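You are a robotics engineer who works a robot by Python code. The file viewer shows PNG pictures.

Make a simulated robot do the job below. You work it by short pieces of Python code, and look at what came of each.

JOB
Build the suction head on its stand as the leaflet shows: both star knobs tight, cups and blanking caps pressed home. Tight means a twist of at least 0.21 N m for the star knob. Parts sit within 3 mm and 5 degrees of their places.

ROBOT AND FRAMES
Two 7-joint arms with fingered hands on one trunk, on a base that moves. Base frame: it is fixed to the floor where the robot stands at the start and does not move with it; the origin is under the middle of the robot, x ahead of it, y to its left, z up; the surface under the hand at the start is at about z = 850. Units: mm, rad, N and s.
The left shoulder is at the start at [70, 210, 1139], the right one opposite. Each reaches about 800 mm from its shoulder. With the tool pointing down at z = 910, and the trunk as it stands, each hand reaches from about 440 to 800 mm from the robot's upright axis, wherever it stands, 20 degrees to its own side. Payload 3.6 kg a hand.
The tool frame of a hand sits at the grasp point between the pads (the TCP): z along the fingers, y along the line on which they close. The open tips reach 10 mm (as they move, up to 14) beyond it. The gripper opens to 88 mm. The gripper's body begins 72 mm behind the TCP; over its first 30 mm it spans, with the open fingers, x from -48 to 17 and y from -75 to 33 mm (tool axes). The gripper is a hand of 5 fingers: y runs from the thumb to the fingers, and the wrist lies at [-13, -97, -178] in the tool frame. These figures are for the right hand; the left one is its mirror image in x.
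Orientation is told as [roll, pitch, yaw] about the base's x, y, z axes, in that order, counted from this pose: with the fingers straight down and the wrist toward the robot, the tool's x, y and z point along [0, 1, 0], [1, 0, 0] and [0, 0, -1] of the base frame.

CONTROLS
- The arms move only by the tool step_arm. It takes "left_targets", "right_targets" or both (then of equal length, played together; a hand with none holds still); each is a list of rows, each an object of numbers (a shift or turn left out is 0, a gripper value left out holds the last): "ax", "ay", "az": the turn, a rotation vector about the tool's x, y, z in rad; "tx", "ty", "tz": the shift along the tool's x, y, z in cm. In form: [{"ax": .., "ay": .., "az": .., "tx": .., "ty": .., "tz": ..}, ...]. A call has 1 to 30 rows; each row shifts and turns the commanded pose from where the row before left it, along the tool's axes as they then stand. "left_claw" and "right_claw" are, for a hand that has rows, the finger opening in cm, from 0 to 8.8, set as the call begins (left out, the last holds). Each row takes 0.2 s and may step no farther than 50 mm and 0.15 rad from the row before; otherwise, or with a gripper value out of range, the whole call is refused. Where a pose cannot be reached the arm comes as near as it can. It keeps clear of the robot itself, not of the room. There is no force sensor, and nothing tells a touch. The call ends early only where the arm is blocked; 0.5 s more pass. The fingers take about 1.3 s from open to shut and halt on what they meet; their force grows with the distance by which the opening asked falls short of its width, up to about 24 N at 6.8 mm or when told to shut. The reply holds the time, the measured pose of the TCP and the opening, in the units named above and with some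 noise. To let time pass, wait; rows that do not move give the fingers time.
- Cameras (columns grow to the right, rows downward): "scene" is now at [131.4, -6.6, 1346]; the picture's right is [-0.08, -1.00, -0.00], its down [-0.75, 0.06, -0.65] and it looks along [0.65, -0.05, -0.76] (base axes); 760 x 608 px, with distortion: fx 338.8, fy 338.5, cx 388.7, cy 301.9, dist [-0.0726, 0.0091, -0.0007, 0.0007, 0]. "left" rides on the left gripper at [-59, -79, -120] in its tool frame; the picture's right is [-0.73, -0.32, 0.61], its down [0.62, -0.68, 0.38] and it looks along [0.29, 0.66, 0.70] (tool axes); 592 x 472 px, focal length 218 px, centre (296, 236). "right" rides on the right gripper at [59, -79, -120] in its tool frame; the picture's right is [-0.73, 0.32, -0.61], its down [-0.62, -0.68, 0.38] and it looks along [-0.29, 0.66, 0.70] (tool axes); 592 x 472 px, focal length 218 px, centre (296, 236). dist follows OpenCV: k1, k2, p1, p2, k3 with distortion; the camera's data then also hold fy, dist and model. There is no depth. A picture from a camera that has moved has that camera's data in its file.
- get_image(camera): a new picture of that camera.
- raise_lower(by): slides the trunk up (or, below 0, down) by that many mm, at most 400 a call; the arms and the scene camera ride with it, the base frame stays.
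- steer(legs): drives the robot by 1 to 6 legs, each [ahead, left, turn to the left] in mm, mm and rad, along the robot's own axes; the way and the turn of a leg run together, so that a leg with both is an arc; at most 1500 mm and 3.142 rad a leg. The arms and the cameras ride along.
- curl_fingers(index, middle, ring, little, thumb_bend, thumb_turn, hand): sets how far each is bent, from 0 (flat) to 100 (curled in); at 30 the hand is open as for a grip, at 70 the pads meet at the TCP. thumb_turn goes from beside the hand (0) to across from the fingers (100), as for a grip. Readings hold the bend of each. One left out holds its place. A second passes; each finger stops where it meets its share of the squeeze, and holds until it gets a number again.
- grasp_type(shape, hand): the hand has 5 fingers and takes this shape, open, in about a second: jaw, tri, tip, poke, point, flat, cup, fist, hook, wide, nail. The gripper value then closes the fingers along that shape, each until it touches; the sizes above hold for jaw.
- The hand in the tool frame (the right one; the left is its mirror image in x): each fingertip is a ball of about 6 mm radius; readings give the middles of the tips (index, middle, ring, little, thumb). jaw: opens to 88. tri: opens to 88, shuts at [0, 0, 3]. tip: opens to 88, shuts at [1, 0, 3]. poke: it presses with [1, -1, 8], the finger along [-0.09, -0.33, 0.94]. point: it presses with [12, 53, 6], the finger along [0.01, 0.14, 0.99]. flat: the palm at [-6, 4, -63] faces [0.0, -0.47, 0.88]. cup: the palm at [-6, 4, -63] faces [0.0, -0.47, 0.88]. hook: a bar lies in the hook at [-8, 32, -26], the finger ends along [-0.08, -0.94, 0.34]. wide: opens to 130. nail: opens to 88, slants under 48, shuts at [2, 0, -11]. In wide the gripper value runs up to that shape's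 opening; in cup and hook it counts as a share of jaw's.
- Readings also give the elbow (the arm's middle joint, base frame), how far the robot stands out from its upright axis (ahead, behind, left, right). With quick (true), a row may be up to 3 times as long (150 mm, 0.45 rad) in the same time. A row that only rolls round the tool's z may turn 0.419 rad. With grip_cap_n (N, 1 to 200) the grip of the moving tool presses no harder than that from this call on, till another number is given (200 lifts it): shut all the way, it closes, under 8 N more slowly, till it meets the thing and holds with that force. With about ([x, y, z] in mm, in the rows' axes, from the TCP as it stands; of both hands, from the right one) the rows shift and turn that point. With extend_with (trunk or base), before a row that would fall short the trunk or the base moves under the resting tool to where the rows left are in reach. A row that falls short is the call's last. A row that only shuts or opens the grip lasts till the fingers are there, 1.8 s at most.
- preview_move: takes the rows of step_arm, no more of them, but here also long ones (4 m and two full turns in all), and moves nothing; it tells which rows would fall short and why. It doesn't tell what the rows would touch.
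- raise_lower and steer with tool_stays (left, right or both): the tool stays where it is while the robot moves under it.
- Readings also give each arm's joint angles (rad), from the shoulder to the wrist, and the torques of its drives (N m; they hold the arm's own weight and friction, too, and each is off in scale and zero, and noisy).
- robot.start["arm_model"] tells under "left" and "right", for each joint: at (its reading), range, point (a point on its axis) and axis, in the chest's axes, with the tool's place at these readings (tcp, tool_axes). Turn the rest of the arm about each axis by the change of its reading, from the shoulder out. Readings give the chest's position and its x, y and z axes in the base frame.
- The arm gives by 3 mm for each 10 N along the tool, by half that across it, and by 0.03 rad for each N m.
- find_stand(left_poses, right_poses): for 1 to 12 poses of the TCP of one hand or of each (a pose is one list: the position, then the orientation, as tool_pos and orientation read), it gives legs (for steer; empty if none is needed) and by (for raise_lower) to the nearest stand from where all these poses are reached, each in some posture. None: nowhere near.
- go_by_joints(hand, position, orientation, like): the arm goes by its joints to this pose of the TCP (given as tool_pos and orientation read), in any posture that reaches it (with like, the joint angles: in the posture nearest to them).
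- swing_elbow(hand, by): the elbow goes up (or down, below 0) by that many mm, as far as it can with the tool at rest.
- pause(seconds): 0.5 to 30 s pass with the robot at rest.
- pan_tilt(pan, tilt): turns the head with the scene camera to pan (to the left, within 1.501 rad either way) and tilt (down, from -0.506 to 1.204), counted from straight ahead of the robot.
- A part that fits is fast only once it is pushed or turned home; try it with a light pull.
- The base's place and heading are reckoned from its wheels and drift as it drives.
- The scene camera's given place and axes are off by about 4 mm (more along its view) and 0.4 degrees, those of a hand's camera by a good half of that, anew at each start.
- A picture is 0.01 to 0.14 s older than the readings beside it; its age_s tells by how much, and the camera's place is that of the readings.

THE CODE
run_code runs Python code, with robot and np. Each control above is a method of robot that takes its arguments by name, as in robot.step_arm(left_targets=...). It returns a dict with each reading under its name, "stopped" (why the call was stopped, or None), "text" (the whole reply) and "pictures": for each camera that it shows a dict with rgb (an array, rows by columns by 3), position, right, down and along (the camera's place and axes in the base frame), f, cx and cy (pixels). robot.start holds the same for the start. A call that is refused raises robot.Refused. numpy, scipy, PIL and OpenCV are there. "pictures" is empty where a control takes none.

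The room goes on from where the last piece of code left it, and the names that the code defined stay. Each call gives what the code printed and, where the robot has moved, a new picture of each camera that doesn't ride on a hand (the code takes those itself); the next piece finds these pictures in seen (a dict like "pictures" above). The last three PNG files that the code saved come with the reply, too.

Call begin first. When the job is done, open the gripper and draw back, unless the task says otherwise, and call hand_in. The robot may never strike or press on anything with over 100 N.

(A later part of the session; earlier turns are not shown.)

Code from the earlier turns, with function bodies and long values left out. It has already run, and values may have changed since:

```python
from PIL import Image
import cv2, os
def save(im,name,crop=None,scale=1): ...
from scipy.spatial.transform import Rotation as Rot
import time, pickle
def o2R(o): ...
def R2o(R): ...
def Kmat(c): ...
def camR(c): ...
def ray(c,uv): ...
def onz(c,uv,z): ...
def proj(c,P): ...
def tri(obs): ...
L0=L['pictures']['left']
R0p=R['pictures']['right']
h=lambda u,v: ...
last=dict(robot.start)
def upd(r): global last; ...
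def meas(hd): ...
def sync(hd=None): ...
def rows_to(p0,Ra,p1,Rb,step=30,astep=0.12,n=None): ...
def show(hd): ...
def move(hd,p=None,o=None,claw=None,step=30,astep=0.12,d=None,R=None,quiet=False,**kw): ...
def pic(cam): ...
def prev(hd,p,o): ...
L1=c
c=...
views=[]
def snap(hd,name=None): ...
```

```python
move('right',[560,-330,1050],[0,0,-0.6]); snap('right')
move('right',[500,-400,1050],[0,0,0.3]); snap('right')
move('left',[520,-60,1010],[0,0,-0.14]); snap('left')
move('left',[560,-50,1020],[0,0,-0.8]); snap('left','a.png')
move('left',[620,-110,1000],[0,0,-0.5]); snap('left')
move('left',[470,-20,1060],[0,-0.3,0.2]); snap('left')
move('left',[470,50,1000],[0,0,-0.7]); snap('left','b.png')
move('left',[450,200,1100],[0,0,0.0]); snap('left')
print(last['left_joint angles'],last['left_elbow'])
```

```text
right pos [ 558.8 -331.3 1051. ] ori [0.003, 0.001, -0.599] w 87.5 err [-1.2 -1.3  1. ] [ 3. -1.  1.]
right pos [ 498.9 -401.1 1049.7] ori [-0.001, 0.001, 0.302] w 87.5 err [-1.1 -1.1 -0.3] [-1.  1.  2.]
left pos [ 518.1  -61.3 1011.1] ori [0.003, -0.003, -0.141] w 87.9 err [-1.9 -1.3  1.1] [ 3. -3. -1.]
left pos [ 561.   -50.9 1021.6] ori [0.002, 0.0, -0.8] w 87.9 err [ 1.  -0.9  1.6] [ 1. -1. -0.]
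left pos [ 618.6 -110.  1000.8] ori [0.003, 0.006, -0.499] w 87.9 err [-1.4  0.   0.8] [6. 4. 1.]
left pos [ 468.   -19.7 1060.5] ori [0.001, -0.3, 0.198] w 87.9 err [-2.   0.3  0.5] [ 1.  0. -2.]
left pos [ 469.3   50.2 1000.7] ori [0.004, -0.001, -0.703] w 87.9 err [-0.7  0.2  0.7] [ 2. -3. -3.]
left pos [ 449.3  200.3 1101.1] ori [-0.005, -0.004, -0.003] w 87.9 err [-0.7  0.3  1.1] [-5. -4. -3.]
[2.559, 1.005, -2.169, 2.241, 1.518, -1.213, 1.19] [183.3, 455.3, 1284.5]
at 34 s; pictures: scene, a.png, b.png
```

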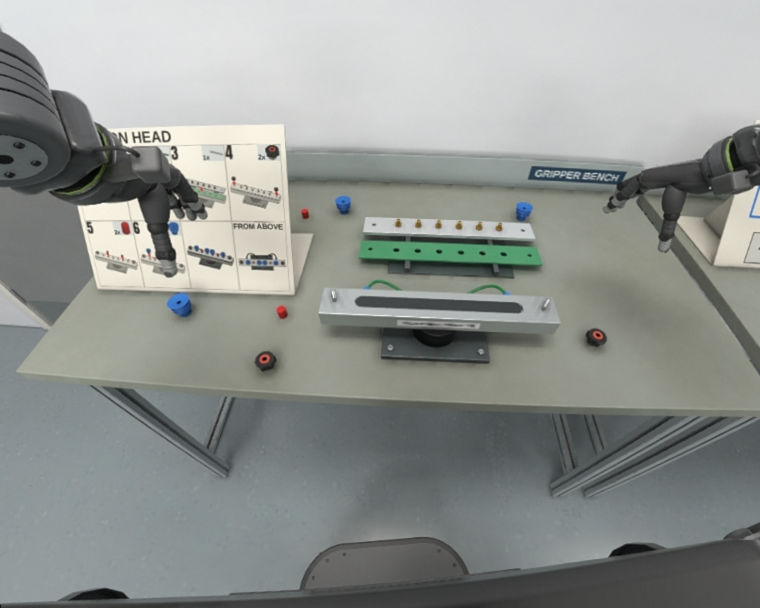

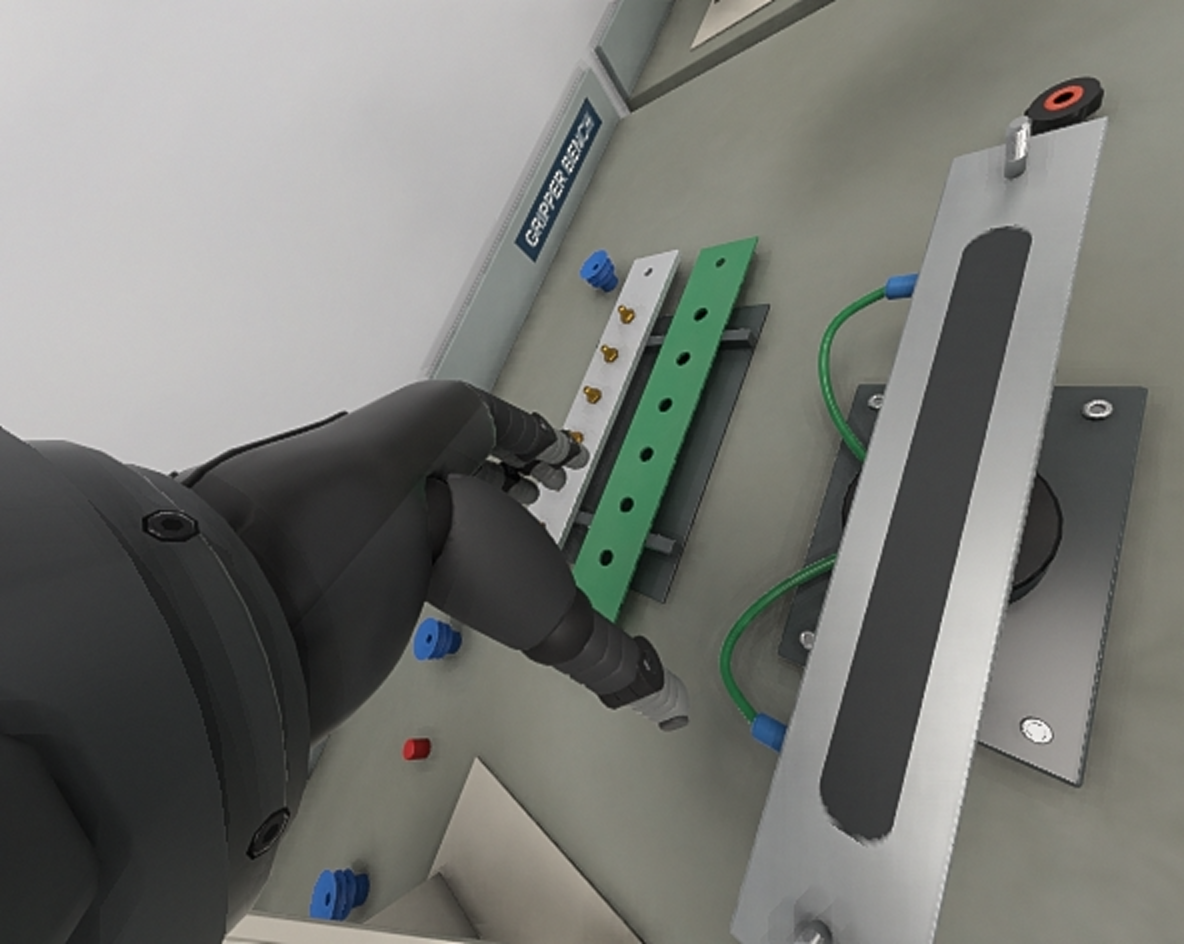

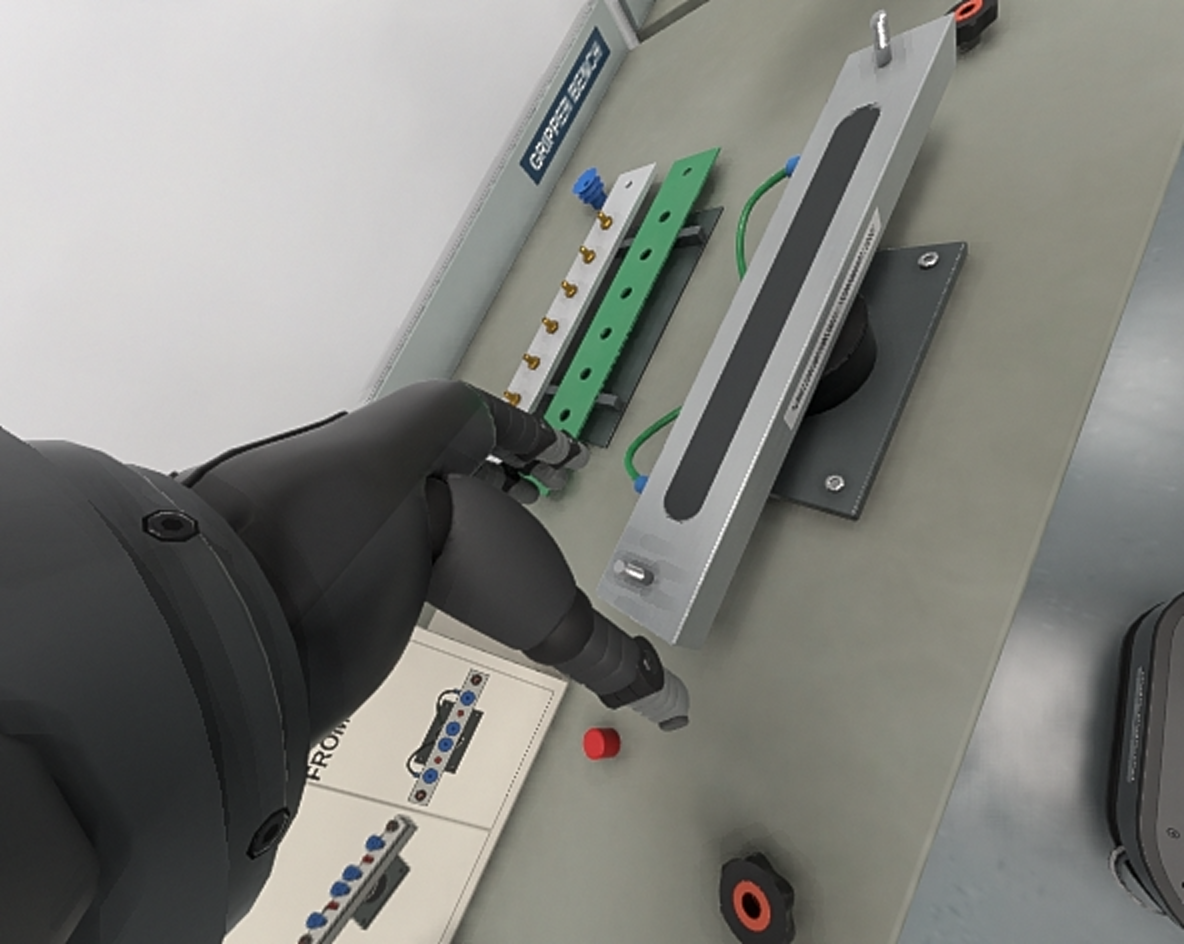

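```python
move('right',[560,-220,1010],[0,0,0.5]); snap('right')
move('right',[660,-150,1000],[0,0,0.4]); snap('right','a.png')
move('right',[560,-120,1010],[0,0,0.9]); snap('right','b.png')
move('right',[490,-130,1010],[0,0,-0.14]); snap('right','c.png')
move('right',[500,-200,1060],[0,-0.3,-0.14]); snap('right')
move('right',[440,-260,1000],[0,0,0.5]); snap('right')
print(last['right_joint angles'],last['right_elbow'])
```

```text
right pos [ 559.4 -221.2 1012.1] ori [0.002, 0.001, 0.495] w 87.5 err [-0.6 -1.2  2.1] [ 1.  2. -5.]
right pos [ 652.3 -155.  1000.3] ori [0.004, -0.002, 0.402] w 87.5 err [-7.7 -5.   0.3] [ 4. -0.  2.]
right pos [ 552.4 -128.1 1010.7] ori [-0.003, 0.001, 0.906] w 87.5 err [-7.6 -8.1  0.7] [-3. -2.  6.]
right pos [ 482.1 -136.9 1011.7] ori [0.003, -0.006, -0.139] w 87.5 err [-7.9 -6.9  1.7] [ 2. -6.  1.]
right pos [ 494.  -207.9 1060. ] ori [0.003, -0.298, -0.135] w 87.5 err [-6.  -7.9  0. ] [3. 2. 6.]
right pos [ 434.9 -267.7 1000.4] ori [0.005, -0.004, 0.505] w 87.5 err [-5.1 -7.7  0.4] [ 6. -1.  5.]
[-0.435, 1.775, 0.49, 2.258, 1.534, -0.869, 0.354] [124.1, -506.7, 1199.1]
at 49 s; pictures: scene, a.png, b.png, c.png
```

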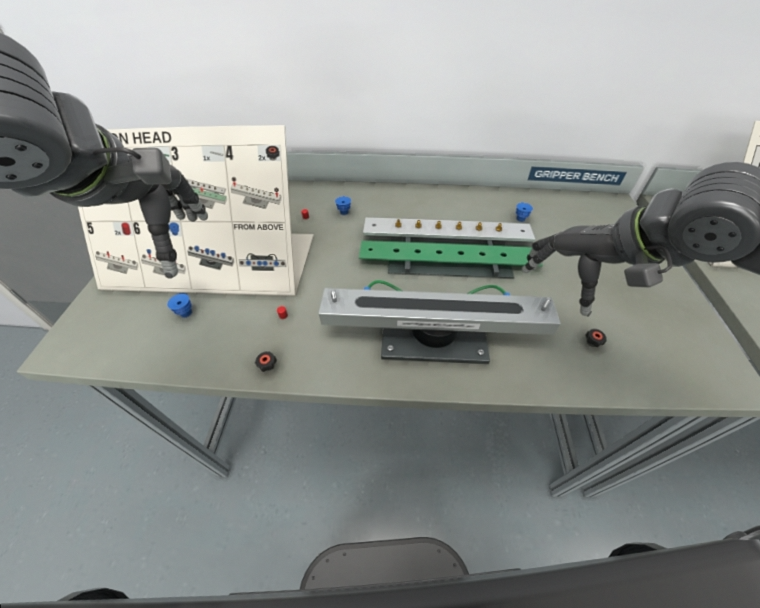

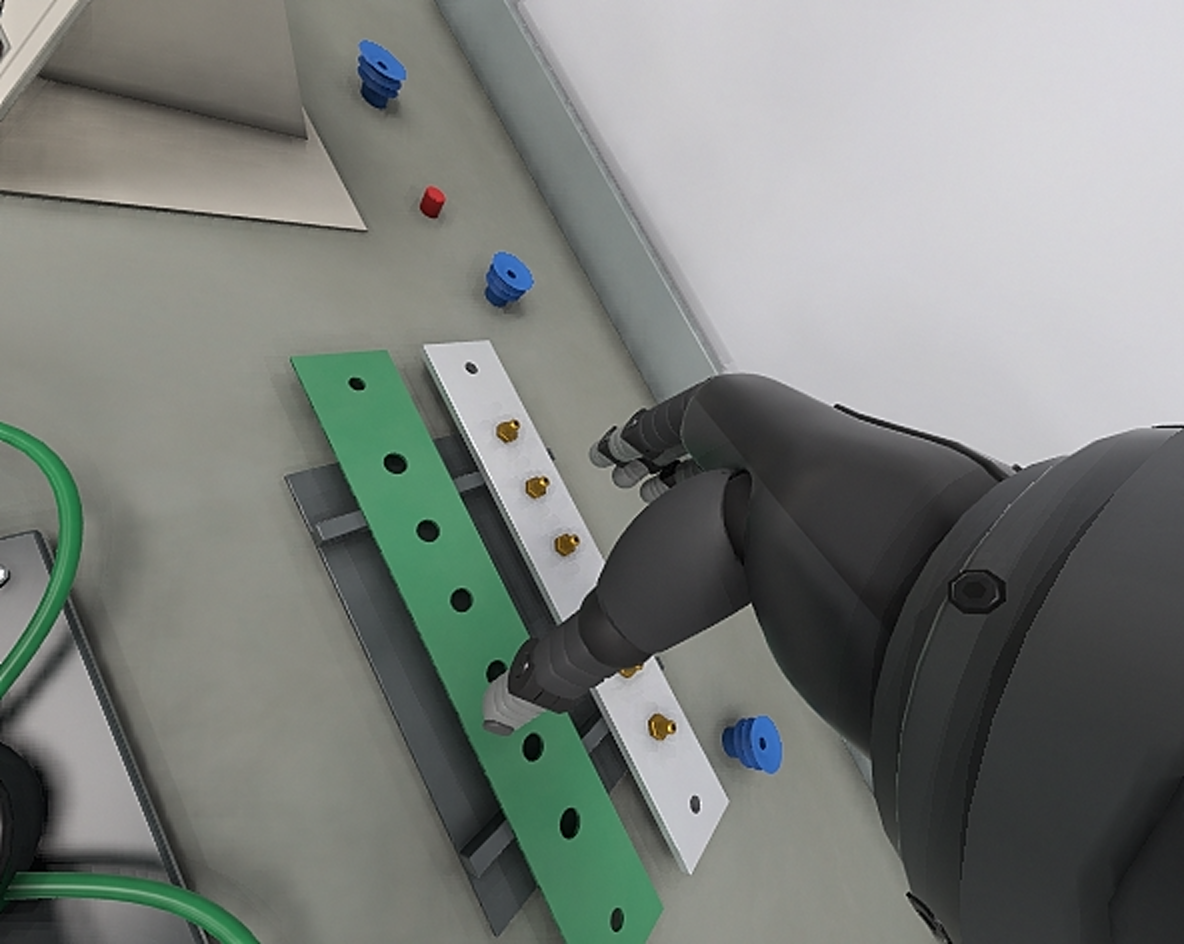

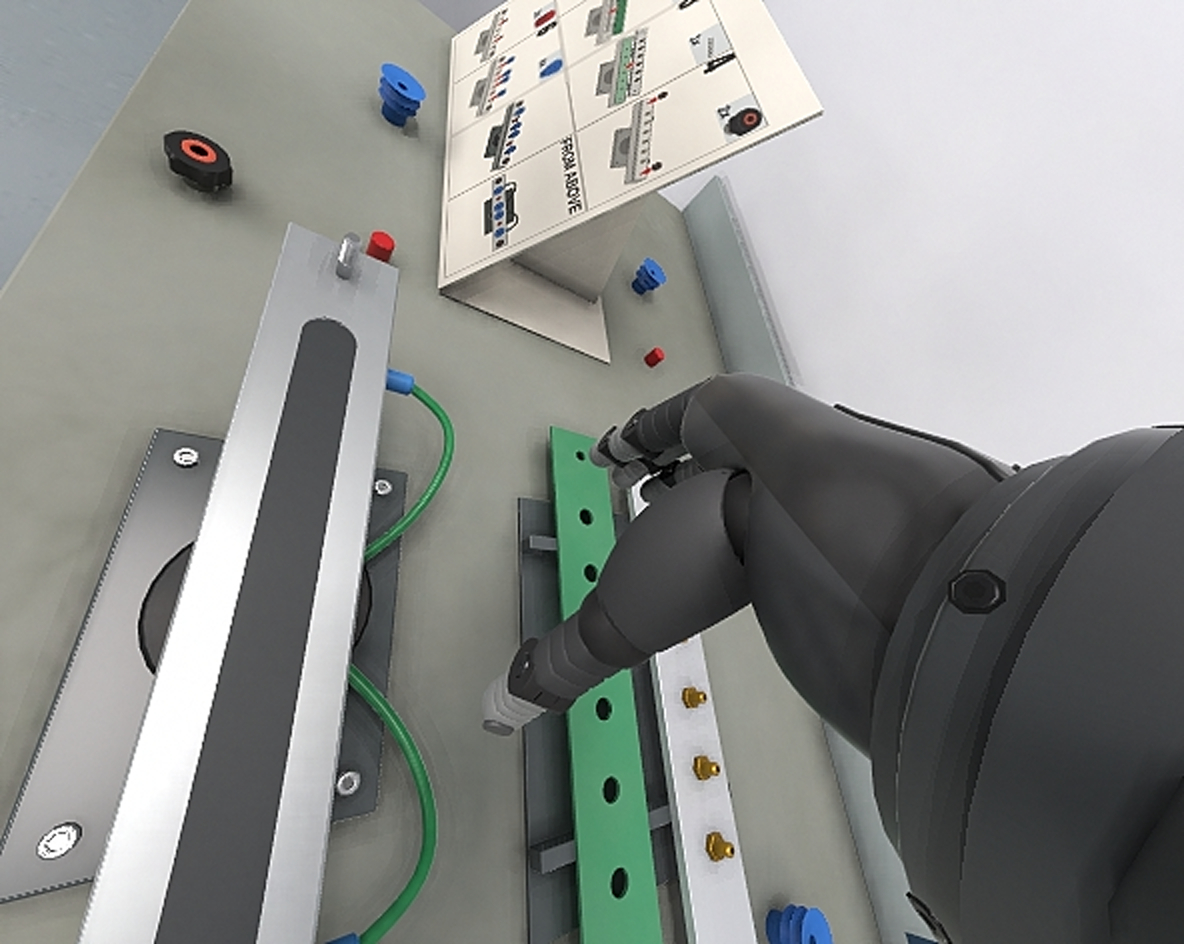

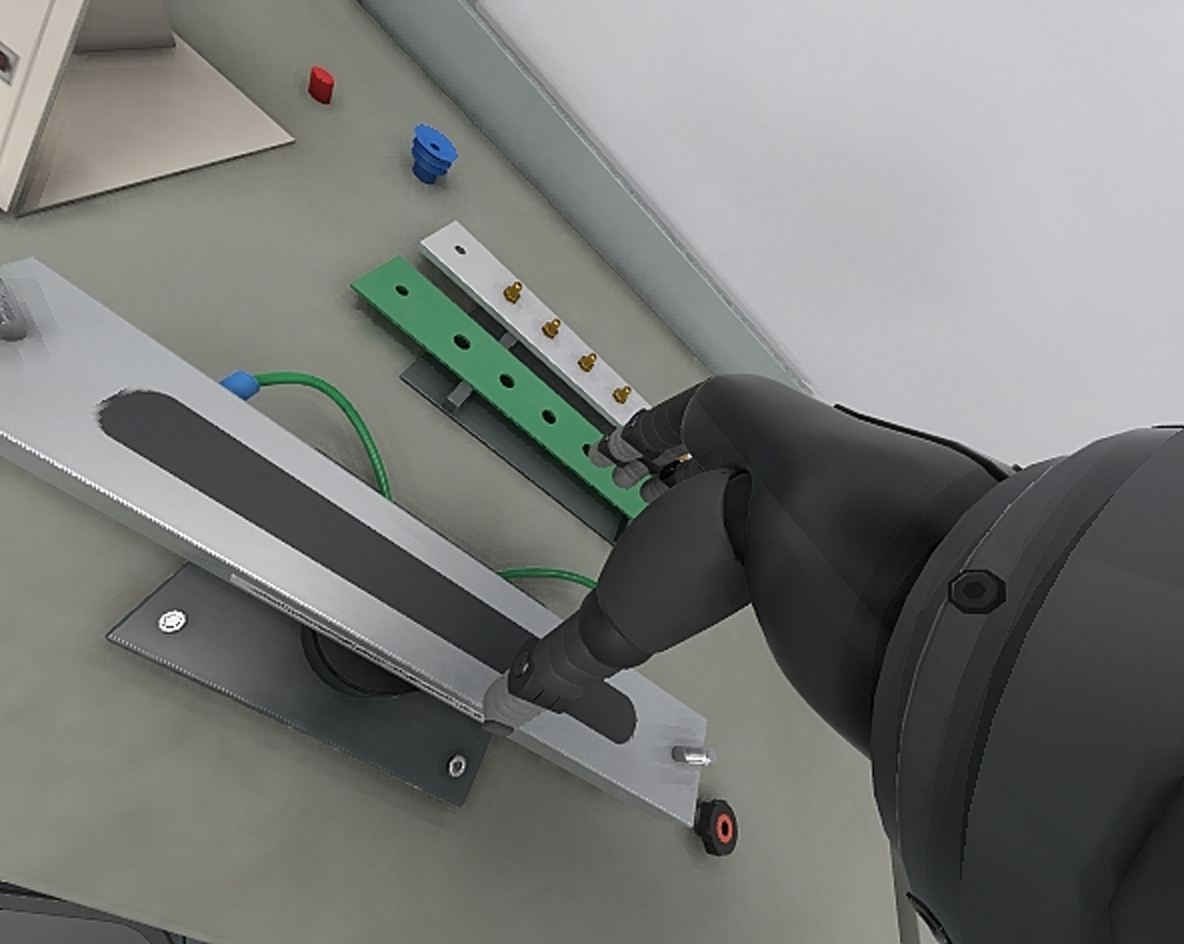

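```python
print(last['text'])
from scipy.optimize import least_squares
from scipy import ndimage as ndi
def blob(c,uv,rad,mode='dark',dbg=False):
    # subpixel centroid of a dark hole near uv
    im=c['rgb'].astype(float); H,W=im.shape[:2]
    w=int(rad*1.9+4); u0,v0=int(round(uv[0])),int(round(uv[1]))
    if u0-w<0 or v0-w<0 or u0+w>=W or v0+w>=H: return None
    P=im[v0-w:v0+w+1,u0-w:u0+w+1]
    if mode=='green': g=P[...,1]; bgm=(P[...,1]-P[...,0]>30)&(P[...,1]-P[...,2]>12)
    elif mode=='white': g=P.mean(2); bgm=(g>150)
    elif mode=='blue': g=P[...,2]; bgm=(P[...,2]-P[...,0]>70)
    elif mode=='orange': g=P[...,0]; bgm=(P[...,0]-P[...,2]>60)
    if bgm.sum()<8: return None
    bg=np.median(g[bgm])
    m=g<bg*0.8
    lab,n=ndi.label(m); best=None
    for i in range(1,n+1):
        mm=lab==i
        if mm[0].any() or mm[-1].any() or mm[:,0].any() or mm[:,-1].any(): continue
        if mm.sum()<3: continue
        cy,cx=ndi.center_of_mass(mm); d=np.hypot(cy-w,cx-w)
        if d<rad+4 and (best is None or mm.sum()>best[0]): best=(mm.sum(),mm)
    if best is None: return None
    mm=ndi.binary_fill_holes(best[1]); core=ndi.binary_erosion(mm); dl=ndi.binary_dilation(mm)
    lo=np.median(g[core]) if core.any() else g[mm].min()
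    wt=np.clip((bg-g)/(bg-lo),0,1)*dl; wt[core]=1
    yy,xx=np.mgrid[:wt.shape[0],:wt.shape[1]]
    return np.array([(wt*xx).sum()/wt.sum()+u0-w,(wt*yy).sum()/wt.sum()+v0-w]),wt.sum()
gL=np.array([684.4,-11.2,877]);gR=np.array([639.4,-341.2,877])
F={}
gc=(gL+gR)/2; gu=(gL-gR)/np.linalg.norm(gL-gR)
F['g0']=(gL,'green',4.5);F['g7']=(gR,'green',4.5)
for i in range(6): F['g%d'%(i+1)]=(gc+gu*(2.5-i)*44.5,'green',6.5)
F['p0']=(np.array([762.3,-22.3,882.4]),'white',4.5);F['p7']=(np.array([716.6,-352.4,882.3]),'white',4.5)
F['kL']=(np.array([430.7,171.6,871]),'orange',4);F['kR']=(np.array([431.9,-392,871]),'orange',4)
F['cA']=(np.array([849,45.8,892]),'blue',3.5);F['cB']=(np.array([787.7,-376.2,895]),'blue',3.5)
L0['cam']='left';R0p['cam']='right';L1['cam']='left'
allv=[L0,R0p,L1]+views
def detect(vs,F):
    obs=[]
    for i,c in enumerate(vs):
        for k,(P,mode,r) in F.items():
            q=(P-c['position'])@camR(c)
            if q[2]<30: continue
            uv=proj(c,P)[0]; rad=r*c['f']/q[2]*np.linalg.norm(q)/q[2]
            b=blob(c,uv,rad,mode)
            if b is not None: obs.append((i,k,b[0],b[1]))
    return obs
obs=detect(allv,F); print(len(obs))
for k in F:
    o=[(allv[i],uv) for i,kk,uv,a in obs if kk==k]
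    if len(o)>1: print(k,*tri(o))
```

```text
time_s: 48.6
left_tool_pos: [448.8, 200.2, 1100.8]
left_orientation: [-0.003, -0.004, -0.003]
left_width: 87.9
left_shape: jaw
left_bend: [30.0, 30.0, 30.0, 30.0, 30.0, 97.0]
left_fingertips: [[-4.5, 48.7, 2.1], [9.2, 51.2, 2.6], [22.7, 49.9, 0.0], [36.0, 48.2, -16.3], [-0.3, -50.1, 1.2]]
left_joint angles: [2.555, 1.005, -2.171, 2.243, 1.515, -1.211, 1.192]
left_joint torques: [9.53, -5.44, 4.62, -1.89, -0.47, 0.25, 0.03]
left_elbow: [185.8, 455.8, 1284.7]
right_tool_pos: [434.9, -267.9, 1000.4]
right_orientation: [0.005, -0.002, 0.504]
right_width: 87.5
right_shape: jaw
right_bend: [30.0, 30.0, 30.0, 30.0, 30.0, 97.0]
right_fingertips: [[4.8, 49.2, 1.9], [-8.5, 50.3, 2.7], [-22.9, 49.2, 0.1], [-36.7, 48.7, -16.5], [-0.1, -50.4, 1.2]]
right_joint angles: [-0.435, 1.775, 0.49, 2.258, 1.534, -0.869, 0.354]
right_joint torques: [6.59, 9.26, 5.85, -1.15, -0.12, 0.54, -0.03]
right_elbow: [124.1, -506.7, 1199.1]
trunk travel left (down, up): [-675.0, 265.0]
robot x, y, heading: [2.4, -4.6, 0.002]
stands out: [513.0, 267.0, 528.0, 581.0]
chest position: [2.5, -1.4, 1140.1]
chest axes: [[1.0, 0.0, -0.0019], [0.0, 1.0, 0.0003], [0.0019, -0.0003, 1.0]]
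head pan, tilt: [-0.075, 0.857]
186
g0 [684.08 -11.98 873.26] [1.2, 0.2, 1.4, 0.4, 1.7, 1.3, 1.2, 1.0, 1.2, 0.7, 1.2, 1.2, 0.8, 1.1]
g7 [ 641.57 -343.07  873.04] [0.9, 0.2, 0.2, 1.4, 0.5, 1.0, 1.4, 0.6, 1.8, 0.6, 1.5, 0.5]
g1 [676.79 -66.39 873.48] [1.0, 0.2, 1.3, 0.5, 1.3, 1.2, 1.5, 0.9, 0.5, 1.1, 1.2, 0.7, 1.3, 1.4, 0.9, 1.3]
g2 [ 671.3  -110.55  873.43] [0.9, 0.2, 1.1, 0.5, 1.4, 1.1, 1.3, 1.5, 0.8, 0.5, 1.1, 1.3, 0.9, 1.3, 0.8, 1.3]
g3 [ 665.84 -154.83  873.09] [0.8, 0.2, 1.0, 0.6, 2.0, 1.3, 1.1, 1.1, 1.4, 0.7, 0.5, 0.9, 1.3, 1.0, 1.2, 0.8, 1.2]
g4 [ 659.79 -200.09  873.33] [0.7, 0.2, 0.8, 0.6, 2.0, 0.4, 1.2, 1.1, 0.9, 1.4, 0.6, 0.5, 1.1, 1.3, 1.7, 1.9, 0.7]
g5 [ 654.03 -244.47  873.26] [0.6, 0.2, 0.7, 0.5, 1.8, 0.6, 1.1, 1.0, 0.8, 1.6, 0.6, 0.4, 1.4, 1.3, 1.0, 2.2, 0.7]
g6 [ 648.15 -288.6   873.52] [0.7, 0.2, 0.7, 0.4, 1.8, 0.6, 1.1, 1.1, 0.6, 1.7, 0.4, 1.1, 2.9, 0.6]
p0 [761.95 -23.31 878.18] [1.1, 0.1, 1.2, 0.4, 1.1, 1.2, 0.6, 1.1, 0.7, 1.1, 0.5, 1.0]
p7 [ 718.8  -354.09  878.52] [0.9, 0.2, 0.2, 1.4, 0.6, 0.7, 1.3, 0.5, 1.4, 0.6, 1.1, 0.7, 0.5]
kL [429.59 168.63 874.06] [0.8, 0.9, 1.6, 1.9, 0.8, 4.6]
kR [ 431.35 -392.03  872.24] [0.3, 0.2, 0.4, 1.9, 1.6, 0.6, 2.3]
cA [851.66  45.89 884.44] [1.1, 0.3, 1.0, 1.4, 1.8, 1.2, 1.0, 0.7, 1.2, 0.8, 1.6, 1.0, 1.1]
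cB [ 796.74 -383.56  884.05] [1.0, 0.3, 0.3, 1.2, 0.5, 1.4, 0.4, 0.9, 1.5, 0.9, 0.5, 0.6]
at 49 s; pictures: none, as the robot has not moved
```

```python
CAL={'left':np.zeros(9),'right':np.zeros(9),'scene':np.zeros(9)}
def corr(c,x=None):
    if x is None: x=CAL[c['cam']]
    Rc=camR(c); Rn=Rc@Rot.from_rotvec(x[3:6]/1000).as_matrix()
    d=dict(c); d['position']=np.array(c['position'])+Rc@x[:3]
    d['right'],d['down'],d['along']=Rn[:,0],Rn[:,1],Rn[:,2]
    d['cx']=c['cx']+x[6]; d['cy']=c['cy']+x[7]; d['f']=c['f']+x[8]
    if 'fy' in c: d['fy']=c['fy']+x[8]
    return d
def BA(vs,obs,F,sig_view=(0.4,1.5),verbose=True):
    keys=sorted({k for _,k,_,_ in obs}); nv=len(vs)
    byv={i:[(keys.index(k),uv) for j,k,uv,a in obs if j==i] for i in range(nv)}
    def res(x):
        cal={'left':x[:9],'right':x[9:18]}; P=x[18:18+3*len(keys)].reshape(-1,3); V=x[18+3*len(keys):].reshape(-1,6)
        r=[]
        for i,c in enumerate(vs):
            if not byv[i]: continue
            xx=cal[c['cam']].copy(); xx[:6]+=V[i]
            cc=corr(c,xx)
            r.append(((proj(cc,P[[k for k,_ in byv[i]]])-np.array([uv for _,uv in byv[i]]))/0.15).ravel())
        r=np.concatenate(r)
        pr=[cal[k]/np.array([2.5,2.5,2.5,4,4,4,.6,.6,.5]) for k in cal]
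        return np.concatenate([r]+pr+[(V/np.array([sig_view[0]]*3+[sig_view[1]]*3)).ravel()])
    x0=np.concatenate([CAL['left'],CAL['right']]+[F[k][0] for k in keys]+[np.zeros(6*nv)])
    s=least_squares(res,x0,loss='soft_l1',f_scale=2,max_nfev=40)
    x=s.x; r=res(x)[:2*len(obs)]*0.15
    print('rms px',np.sqrt((r**2).mean()),'median',np.median(abs(r)))
    P=dict(zip(keys,x[18:18+3*len(keys)].reshape(-1,3))); V=x[18+3*len(keys):].reshape(-1,6)
    if verbose:
        print(x[:9],x[9:18]); 
        for k in P: print(k,P[k])
        print(V)
    return x[:9],x[9:18],P,V
t=time.time(); cl,cr,PP,VV=BA(allv,obs,F); print(time.time()-t)
```

```text
rms px 0.08885393036939139 median 0.027625926498814124
[-0.05 -1.39 -1.85 -0.95 -1.36 -2.26 -0.51 -0.58 -0.1 ] [ 2.94  0.45  0.74  0.19 -0.73  2.42 -0.34 -0.49  0.06]
cA [856.02  45.31 882.71]
cB [ 799.64 -387.68  882.66]
g0 [686.56 -13.42 872.5 ]
g1 [679.39 -67.93 872.35]
g2 [ 673.48 -112.52  872.36]
g3 [ 667.54 -157.07  872.46]
g4 [ 661.57 -202.58  872.4 ]
g5 [ 655.73 -247.19  872.43]
g6 [ 649.83 -291.76  872.44]
g7 [ 642.78 -346.31  872.49]
kL [429.22 167.65 874.09]
kR [ 431.9  -394.11  873.62]
p0 [765.01 -25.1  877.23]
p7 [ 721.07 -357.88  877.34]
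[[ 0.43 -0.09  0.52 -1.    0.34 -0.12]
 [-0.05  0.04 -0.29 -0.33 -0.52  0.04]
 [-0.18  0.09  0.17  0.09 -1.31  0.71]
 [ 0.45  0.2   0.48 -0.59  1.98 -0.08]
 [ 0.06  0.08  0.25  0.09 -1.21 -0.05]
 [-0.44  0.44  0.03 -1.52 -1.38 -0.48]
 [ 0.01 -0.28  0.09  1.09  0.06  1.05]
 [ 0.07  0.23  0.14 -2.05  1.77 -0.75]
 [-0.43  0.02  0.09  0.63 -1.39 -0.88]
 [-0.18  0.19 -0.25 -0.05 -0.07 -0.01]
 [ 0.27 -0.85 -0.2   2.04  1.47  0.36]
 [-0.16  0.   -0.6  -1.31 -0.59 -0.39]
 [-0.2   0.06 -0.    0.02 -1.4  -0.06]
 [ 0.04  0.11 -0.25  0.23  0.93  0.15]
 [-0.   -0.3  -0.52  1.36  0.08  0.33]
 [ 0.27 -0.02 -0.24  0.78 -0.16 -0.36]
 [ 0.08  0.11  0.47  0.27  0.7   0.33]
 [ 0.11 -0.23 -0.41 -0.08  0.64  0.83]
 [-0.19  0.15  0.35 -0.95 -0.41 -0.26]
 [ 0.1  -0.2   0.09  1.1   0.37 -0.28]]
17.46863579750061
at 49 s; pictures: none, as the robot has not moved
```

```python
CAL['left']=cl;CAL['right']=cr
def cv_(i):
    c=allv[i]; x=CAL[c['cam']].copy(); x[:6]+=VV[i]; return corr(c,x)
CV=[cv_(i) for i in range(len(allv))]
for i,c in enumerate(CV): print(i,c['cam'],c['position'])
# indices: 3 = left a, 4 = right b, 9 = left (yaw -0.8), 12 = left (yaw -0.7), 16 = right yaw .9, 17 = right
print('front-left',tri([(CV[3],h(703,682)),(CV[12],h(677,645)),(CV[16],h(290,223))]))
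print('back-left',tri([(CV[3],h(651,580)),(CV[12],h(598,587)),(CV[16],h(398,267)),(CV[17],h(33,257))]))
print('front-right',tri([(CV[4],h(450,707)),(CV[9],h(1107,117)),(CV[12],h(954,14)),(CV[17],h(693,826))]))
print('back-right',tri([(CV[4],h(508,596)),(CV[9],h(954,158)),(CV[12],h(849,55)),(CV[17],h(706,720))]))
def rect(c,ctr,u,v,hw,hh,res):
    # picture of the plane through ctr; u = picture right, v = picture up
    a=np.arange(-hw,hw+1e-6,res); b=np.arange(hh,-hh-1e-6,-res)
    A,B=np.meshgrid(a,b); P=np.array(ctr,float)+A[...,None]*np.array(u,float)+B[...,None]*np.array(v,float)
    Q=(P.reshape(-1,3)-c['position'])@camR(c)
    if c.get('dist') is None:
        uv=np.stack([Q[:,0]/Q[:,2]*c['f']+c['cx'],Q[:,1]/Q[:,2]*c['f']+c['cy']],1)
    else: uv=proj(c,P.reshape(-1,3))
    uv[Q[:,2]<1]=-10
    uv=uv.reshape(A.shape+(2,)).astype(np.float32)
    return cv2.remap(c['rgb'],uv[...,0],uv[...,1],cv2.INTER_CUBIC)
def grid(im,hw,hh,res,stepmm=5,col=(255,0,0)):
    im=im.copy(); ov=im.copy()
    for a in np.arange(-(hw//stepmm)*stepmm,hw+1e-6,stepmm):
        x=int(round((a+hw)/res)); cv2.line(ov,(x,0),(x,im.shape[0]),(255,255,0) if a==0 else col,1)
    for b in np.arange(-(hh//stepmm)*stepmm,hh+1e-6,stepmm):
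        y=int(round((hh-b)/res)); cv2.line(ov,(0,y),(im.shape[1],y),(255,255,0) if b==0 else col,1)
    return cv2.addWeighted(im,0.65,ov,0.35,0)
def tile(ims,nc,labels=None):
    ims=[i.copy() for i in ims]
    if labels:
        for i,l in zip(ims,labels): cv2.putText(i,str(l),(3,14),cv2.FONT_HERSHEY_SIMPLEX,0.5,(255,255,0),1)
    while len(ims)%nc: ims.append(np.zeros_like(ims[0]))
    return np.vstack([np.hstack([np.pad(i,((2,2),(2,2),(0,0))) for i in ims[k:k+nc]]) for k in range(0,len(ims),nc)])
def side(c,ctr,hw,hh,res):
    d=np.array(ctr,float)-c['position']; d[2]=0; d/=np.linalg.norm(d)
    u=np.array([d[1],-d[0],0]); return rect(c,ctr,u,[0,0,1],hw,hh,res),u
```

```text
0 left [ 376.21   50.62 1324.67]
1 right [ 416.4  -226.34 1316.94]
2 left [ 443.77  236.56 1253.31]
3 left [ 411.98   -0.29 1134.56]
4 right [ 399.86 -224.25 1132.52]
5 right [ 589.94 -255.07 1122.62]
6 right [ 526.23 -241.55 1173.03]
7 right [ 408.59 -370.11 1172.85]
8 left [ 430.59 -111.01 1133.44]
9 left [ 460.71  -36.09 1143.87]
10 left [ 519.77 -125.65 1123.45]
11 left [ 370.02 -101.54 1154.49]
12 left [ 368.75   53.94 1122.95]
13 left [ 368.89  139.6  1224.46]
14 right [ 464.36 -207.55 1133.86]
15 right [ 558.67 -134.72 1122.72]
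16 right [ 460.04 -153.39 1133.06]
17 right [ 412.9   -70.58 1132.33]
18 right [ 392.07 -136.69 1154.7 ]
19 right [ 338.45 -255.93 1121.97]
front-left (array([472.65,  74.46, 926.68]), [0.3, 1.2, 1.2])
back-left (array([524.93,  64.61, 931.88]), [1.1, 1.6, 0.7, 0.2])
front-right (array([ 424.13, -300.22,  927.03]), [0.8, 0.2, 0.6, 0.8])
back-right (array([ 477.85, -307.53,  927.2 ]), [0.2, 0.2, 0.3, 0.1])
at 49 s; pictures: none, as the robot has not moved
```

```python
ZT=927.2
U=np.array([0.131,0.991,0]);U/=np.linalg.norm(U); Vx=np.array([U[1],-U[0],0]); Z=np.array([0,0,1.])
sL=np.array([497.,50.,ZT]); sR=np.array([453.3,-283.,ZT])
ims=[];lb=[]
for P,ids in ((sL,[3,12,16,13,19,11]),(sR,[4,9,17,19,8,10])):
    for i in ids:
        im,u=side(CV[i],P+[0,0,15],15,25,0.125); ims.append(grid(im,15,25,0.125)); lb.append('%d u=%.2f,%.2f'%(i,u[0],u[1]))
Image.fromarray(tile(ims,6,lb)).save('a.png')
ims=[];lb=[]
for P,ids in ((sL,[3,12,16]),(sR,[4,9,17])):
    for i in ids:
        ims.append(grid(rect(CV[i],P,-U,Vx,35,35,0.15),35,35,0.15)); lb.append(i)
Image.fromarray(tile(ims,3,lb)).save('b.png')
```

```text
at 49 s; pictures: a.png, b.png
```

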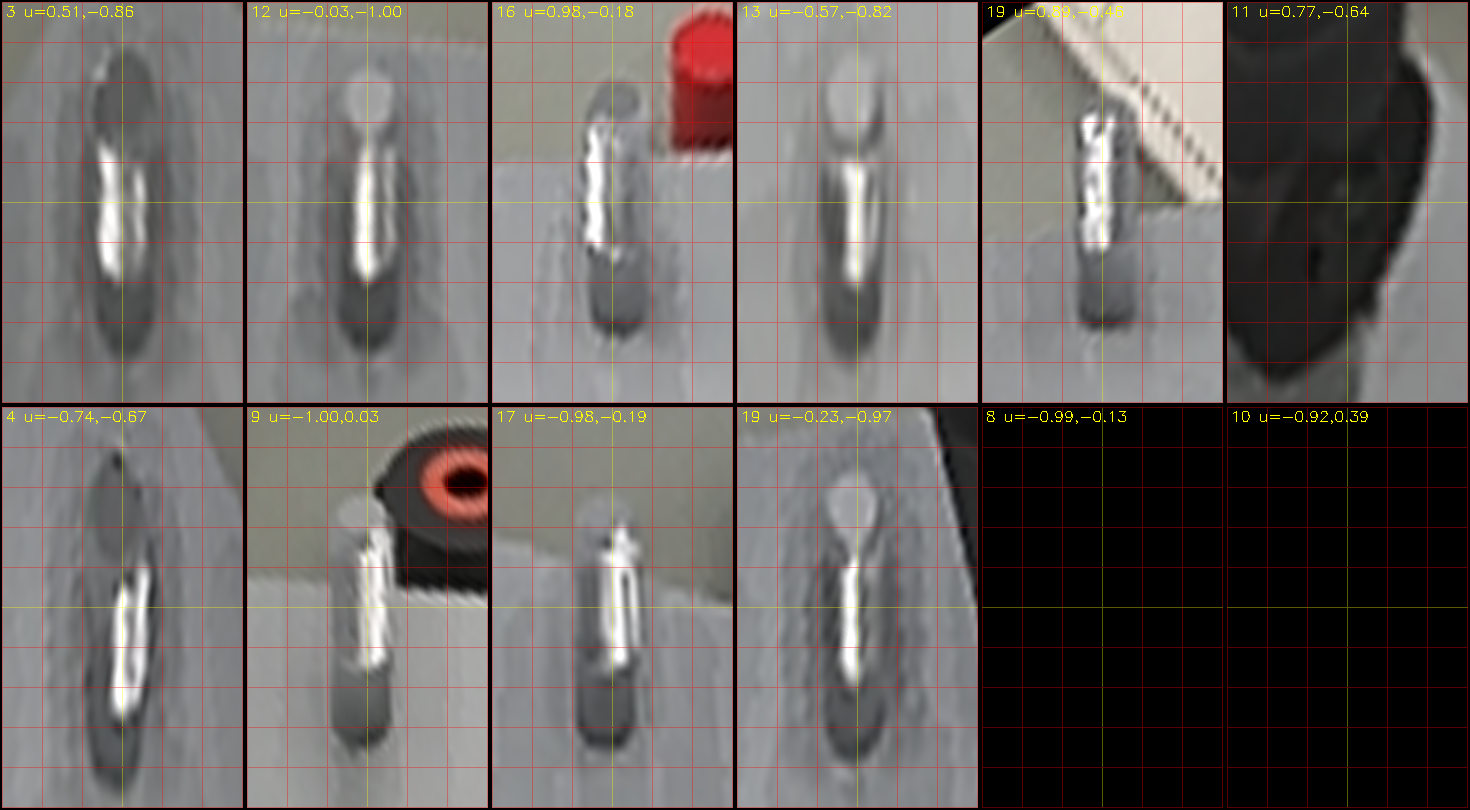

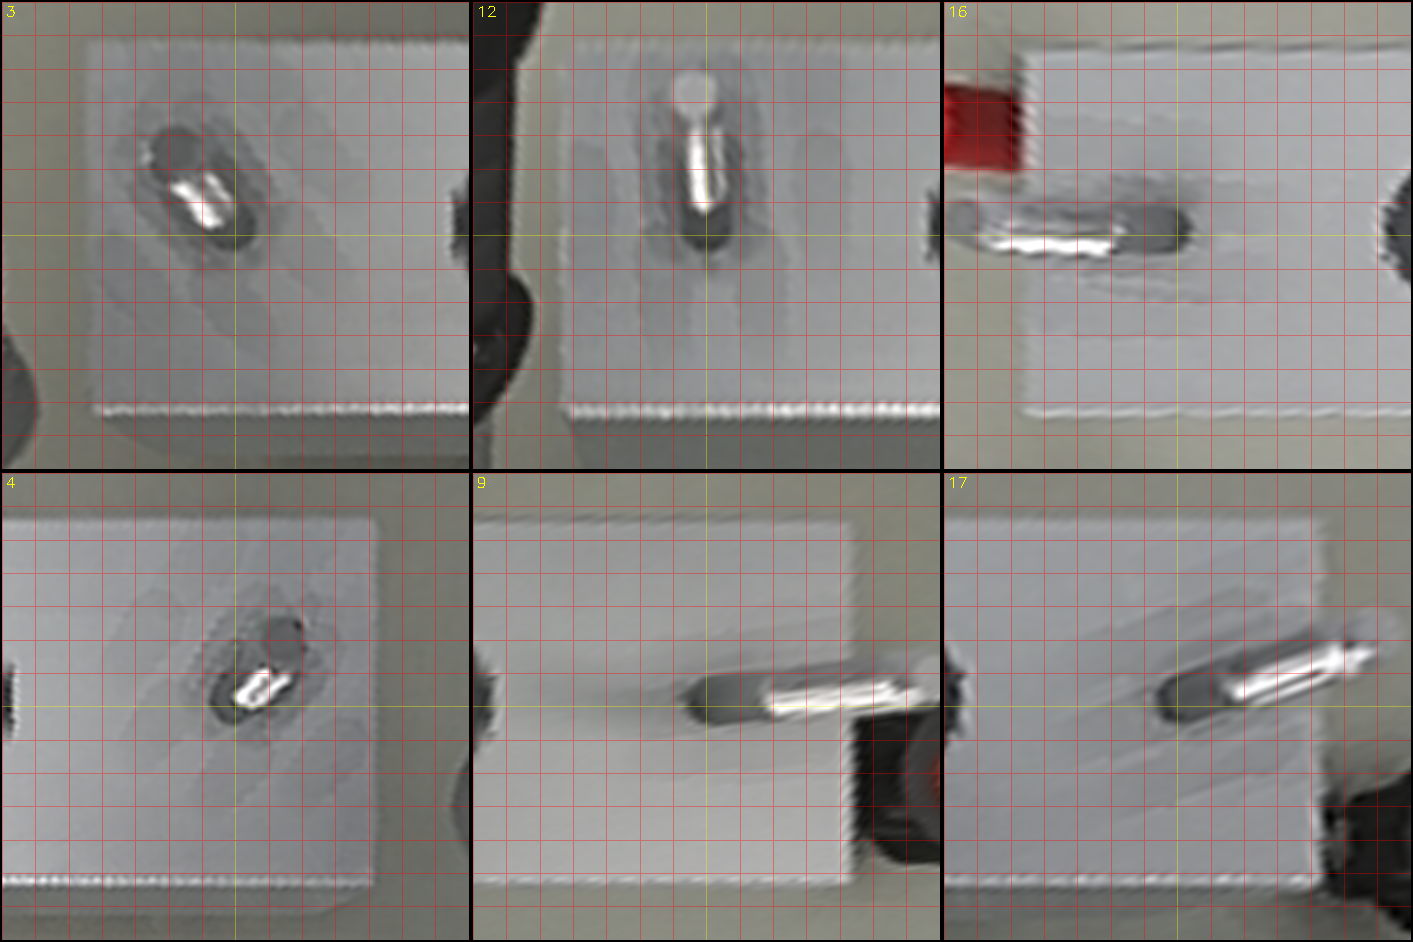

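```python
sL=np.array([497.9,49.9,ZT]); sR=np.array([454.3,-283.1,ZT])
U=(sL-sR)/np.linalg.norm(sL-sR); Vx=np.array([U[1],-U[0],0]); MC=(sL+sR)/2; YAW=np.arctan2(Vx[1],Vx[0]); print(MC,YAW)
GC=(PP['g0']+PP['g7'])/2; PC=(PP['p0']+PP['p7'])/2
for a,b in (('g0','g7'),('p0','p7')): d=PP[a]-PP[b]; print(np.arctan2(-d[0],d[1]))
print(GC,PC)
ims=[grid(rect(CV[i],PP[k],-U,Vx,35,35,0.15),35,35,0.15) for i,k in ((15,'g0'),(5,'g7'),(10,'g7'),(15,'p0'),(5,'p7'),(15,'p7'))]
Image.fromarray(tile(ims,3)).save('a.png')
ims=[];lb=[]
for P,ids,nm in ((PC+U*22.95,[15,4,3],'nip'),(PP['kL']-[0,0,10],[16,3,12],'kL'),(PP['cA']-[0,0,15],[15,17,4],'cA'),(np.array([843,137,860]),[15,17,9],'capA')):
    for i in ids:
        im,u=side(CV[i],P,22,25,0.125); ims.append(grid(im,22,25,0.125)); lb.append('%s %d z%.0f'%(nm,i,P[2]))
Image.fromarray(tile(ims,4,lb)).save('b.png')
Image.fromarray(grid(rect(CV[15],(GC+PC)/2*[1,1,0]+[0,0,872.4],-U,Vx,210,90,0.3),210,90,0.3,10)).save('c.png')
```

```text
[ 476.1 -116.6  927.2] -0.13019035451946134
-0.13077495393185773
-0.13128119246321804
[ 664.67 -179.86  872.49] [ 743.04 -191.49  877.29]
at 49 s; pictures: a.png, b.png, c.png
```

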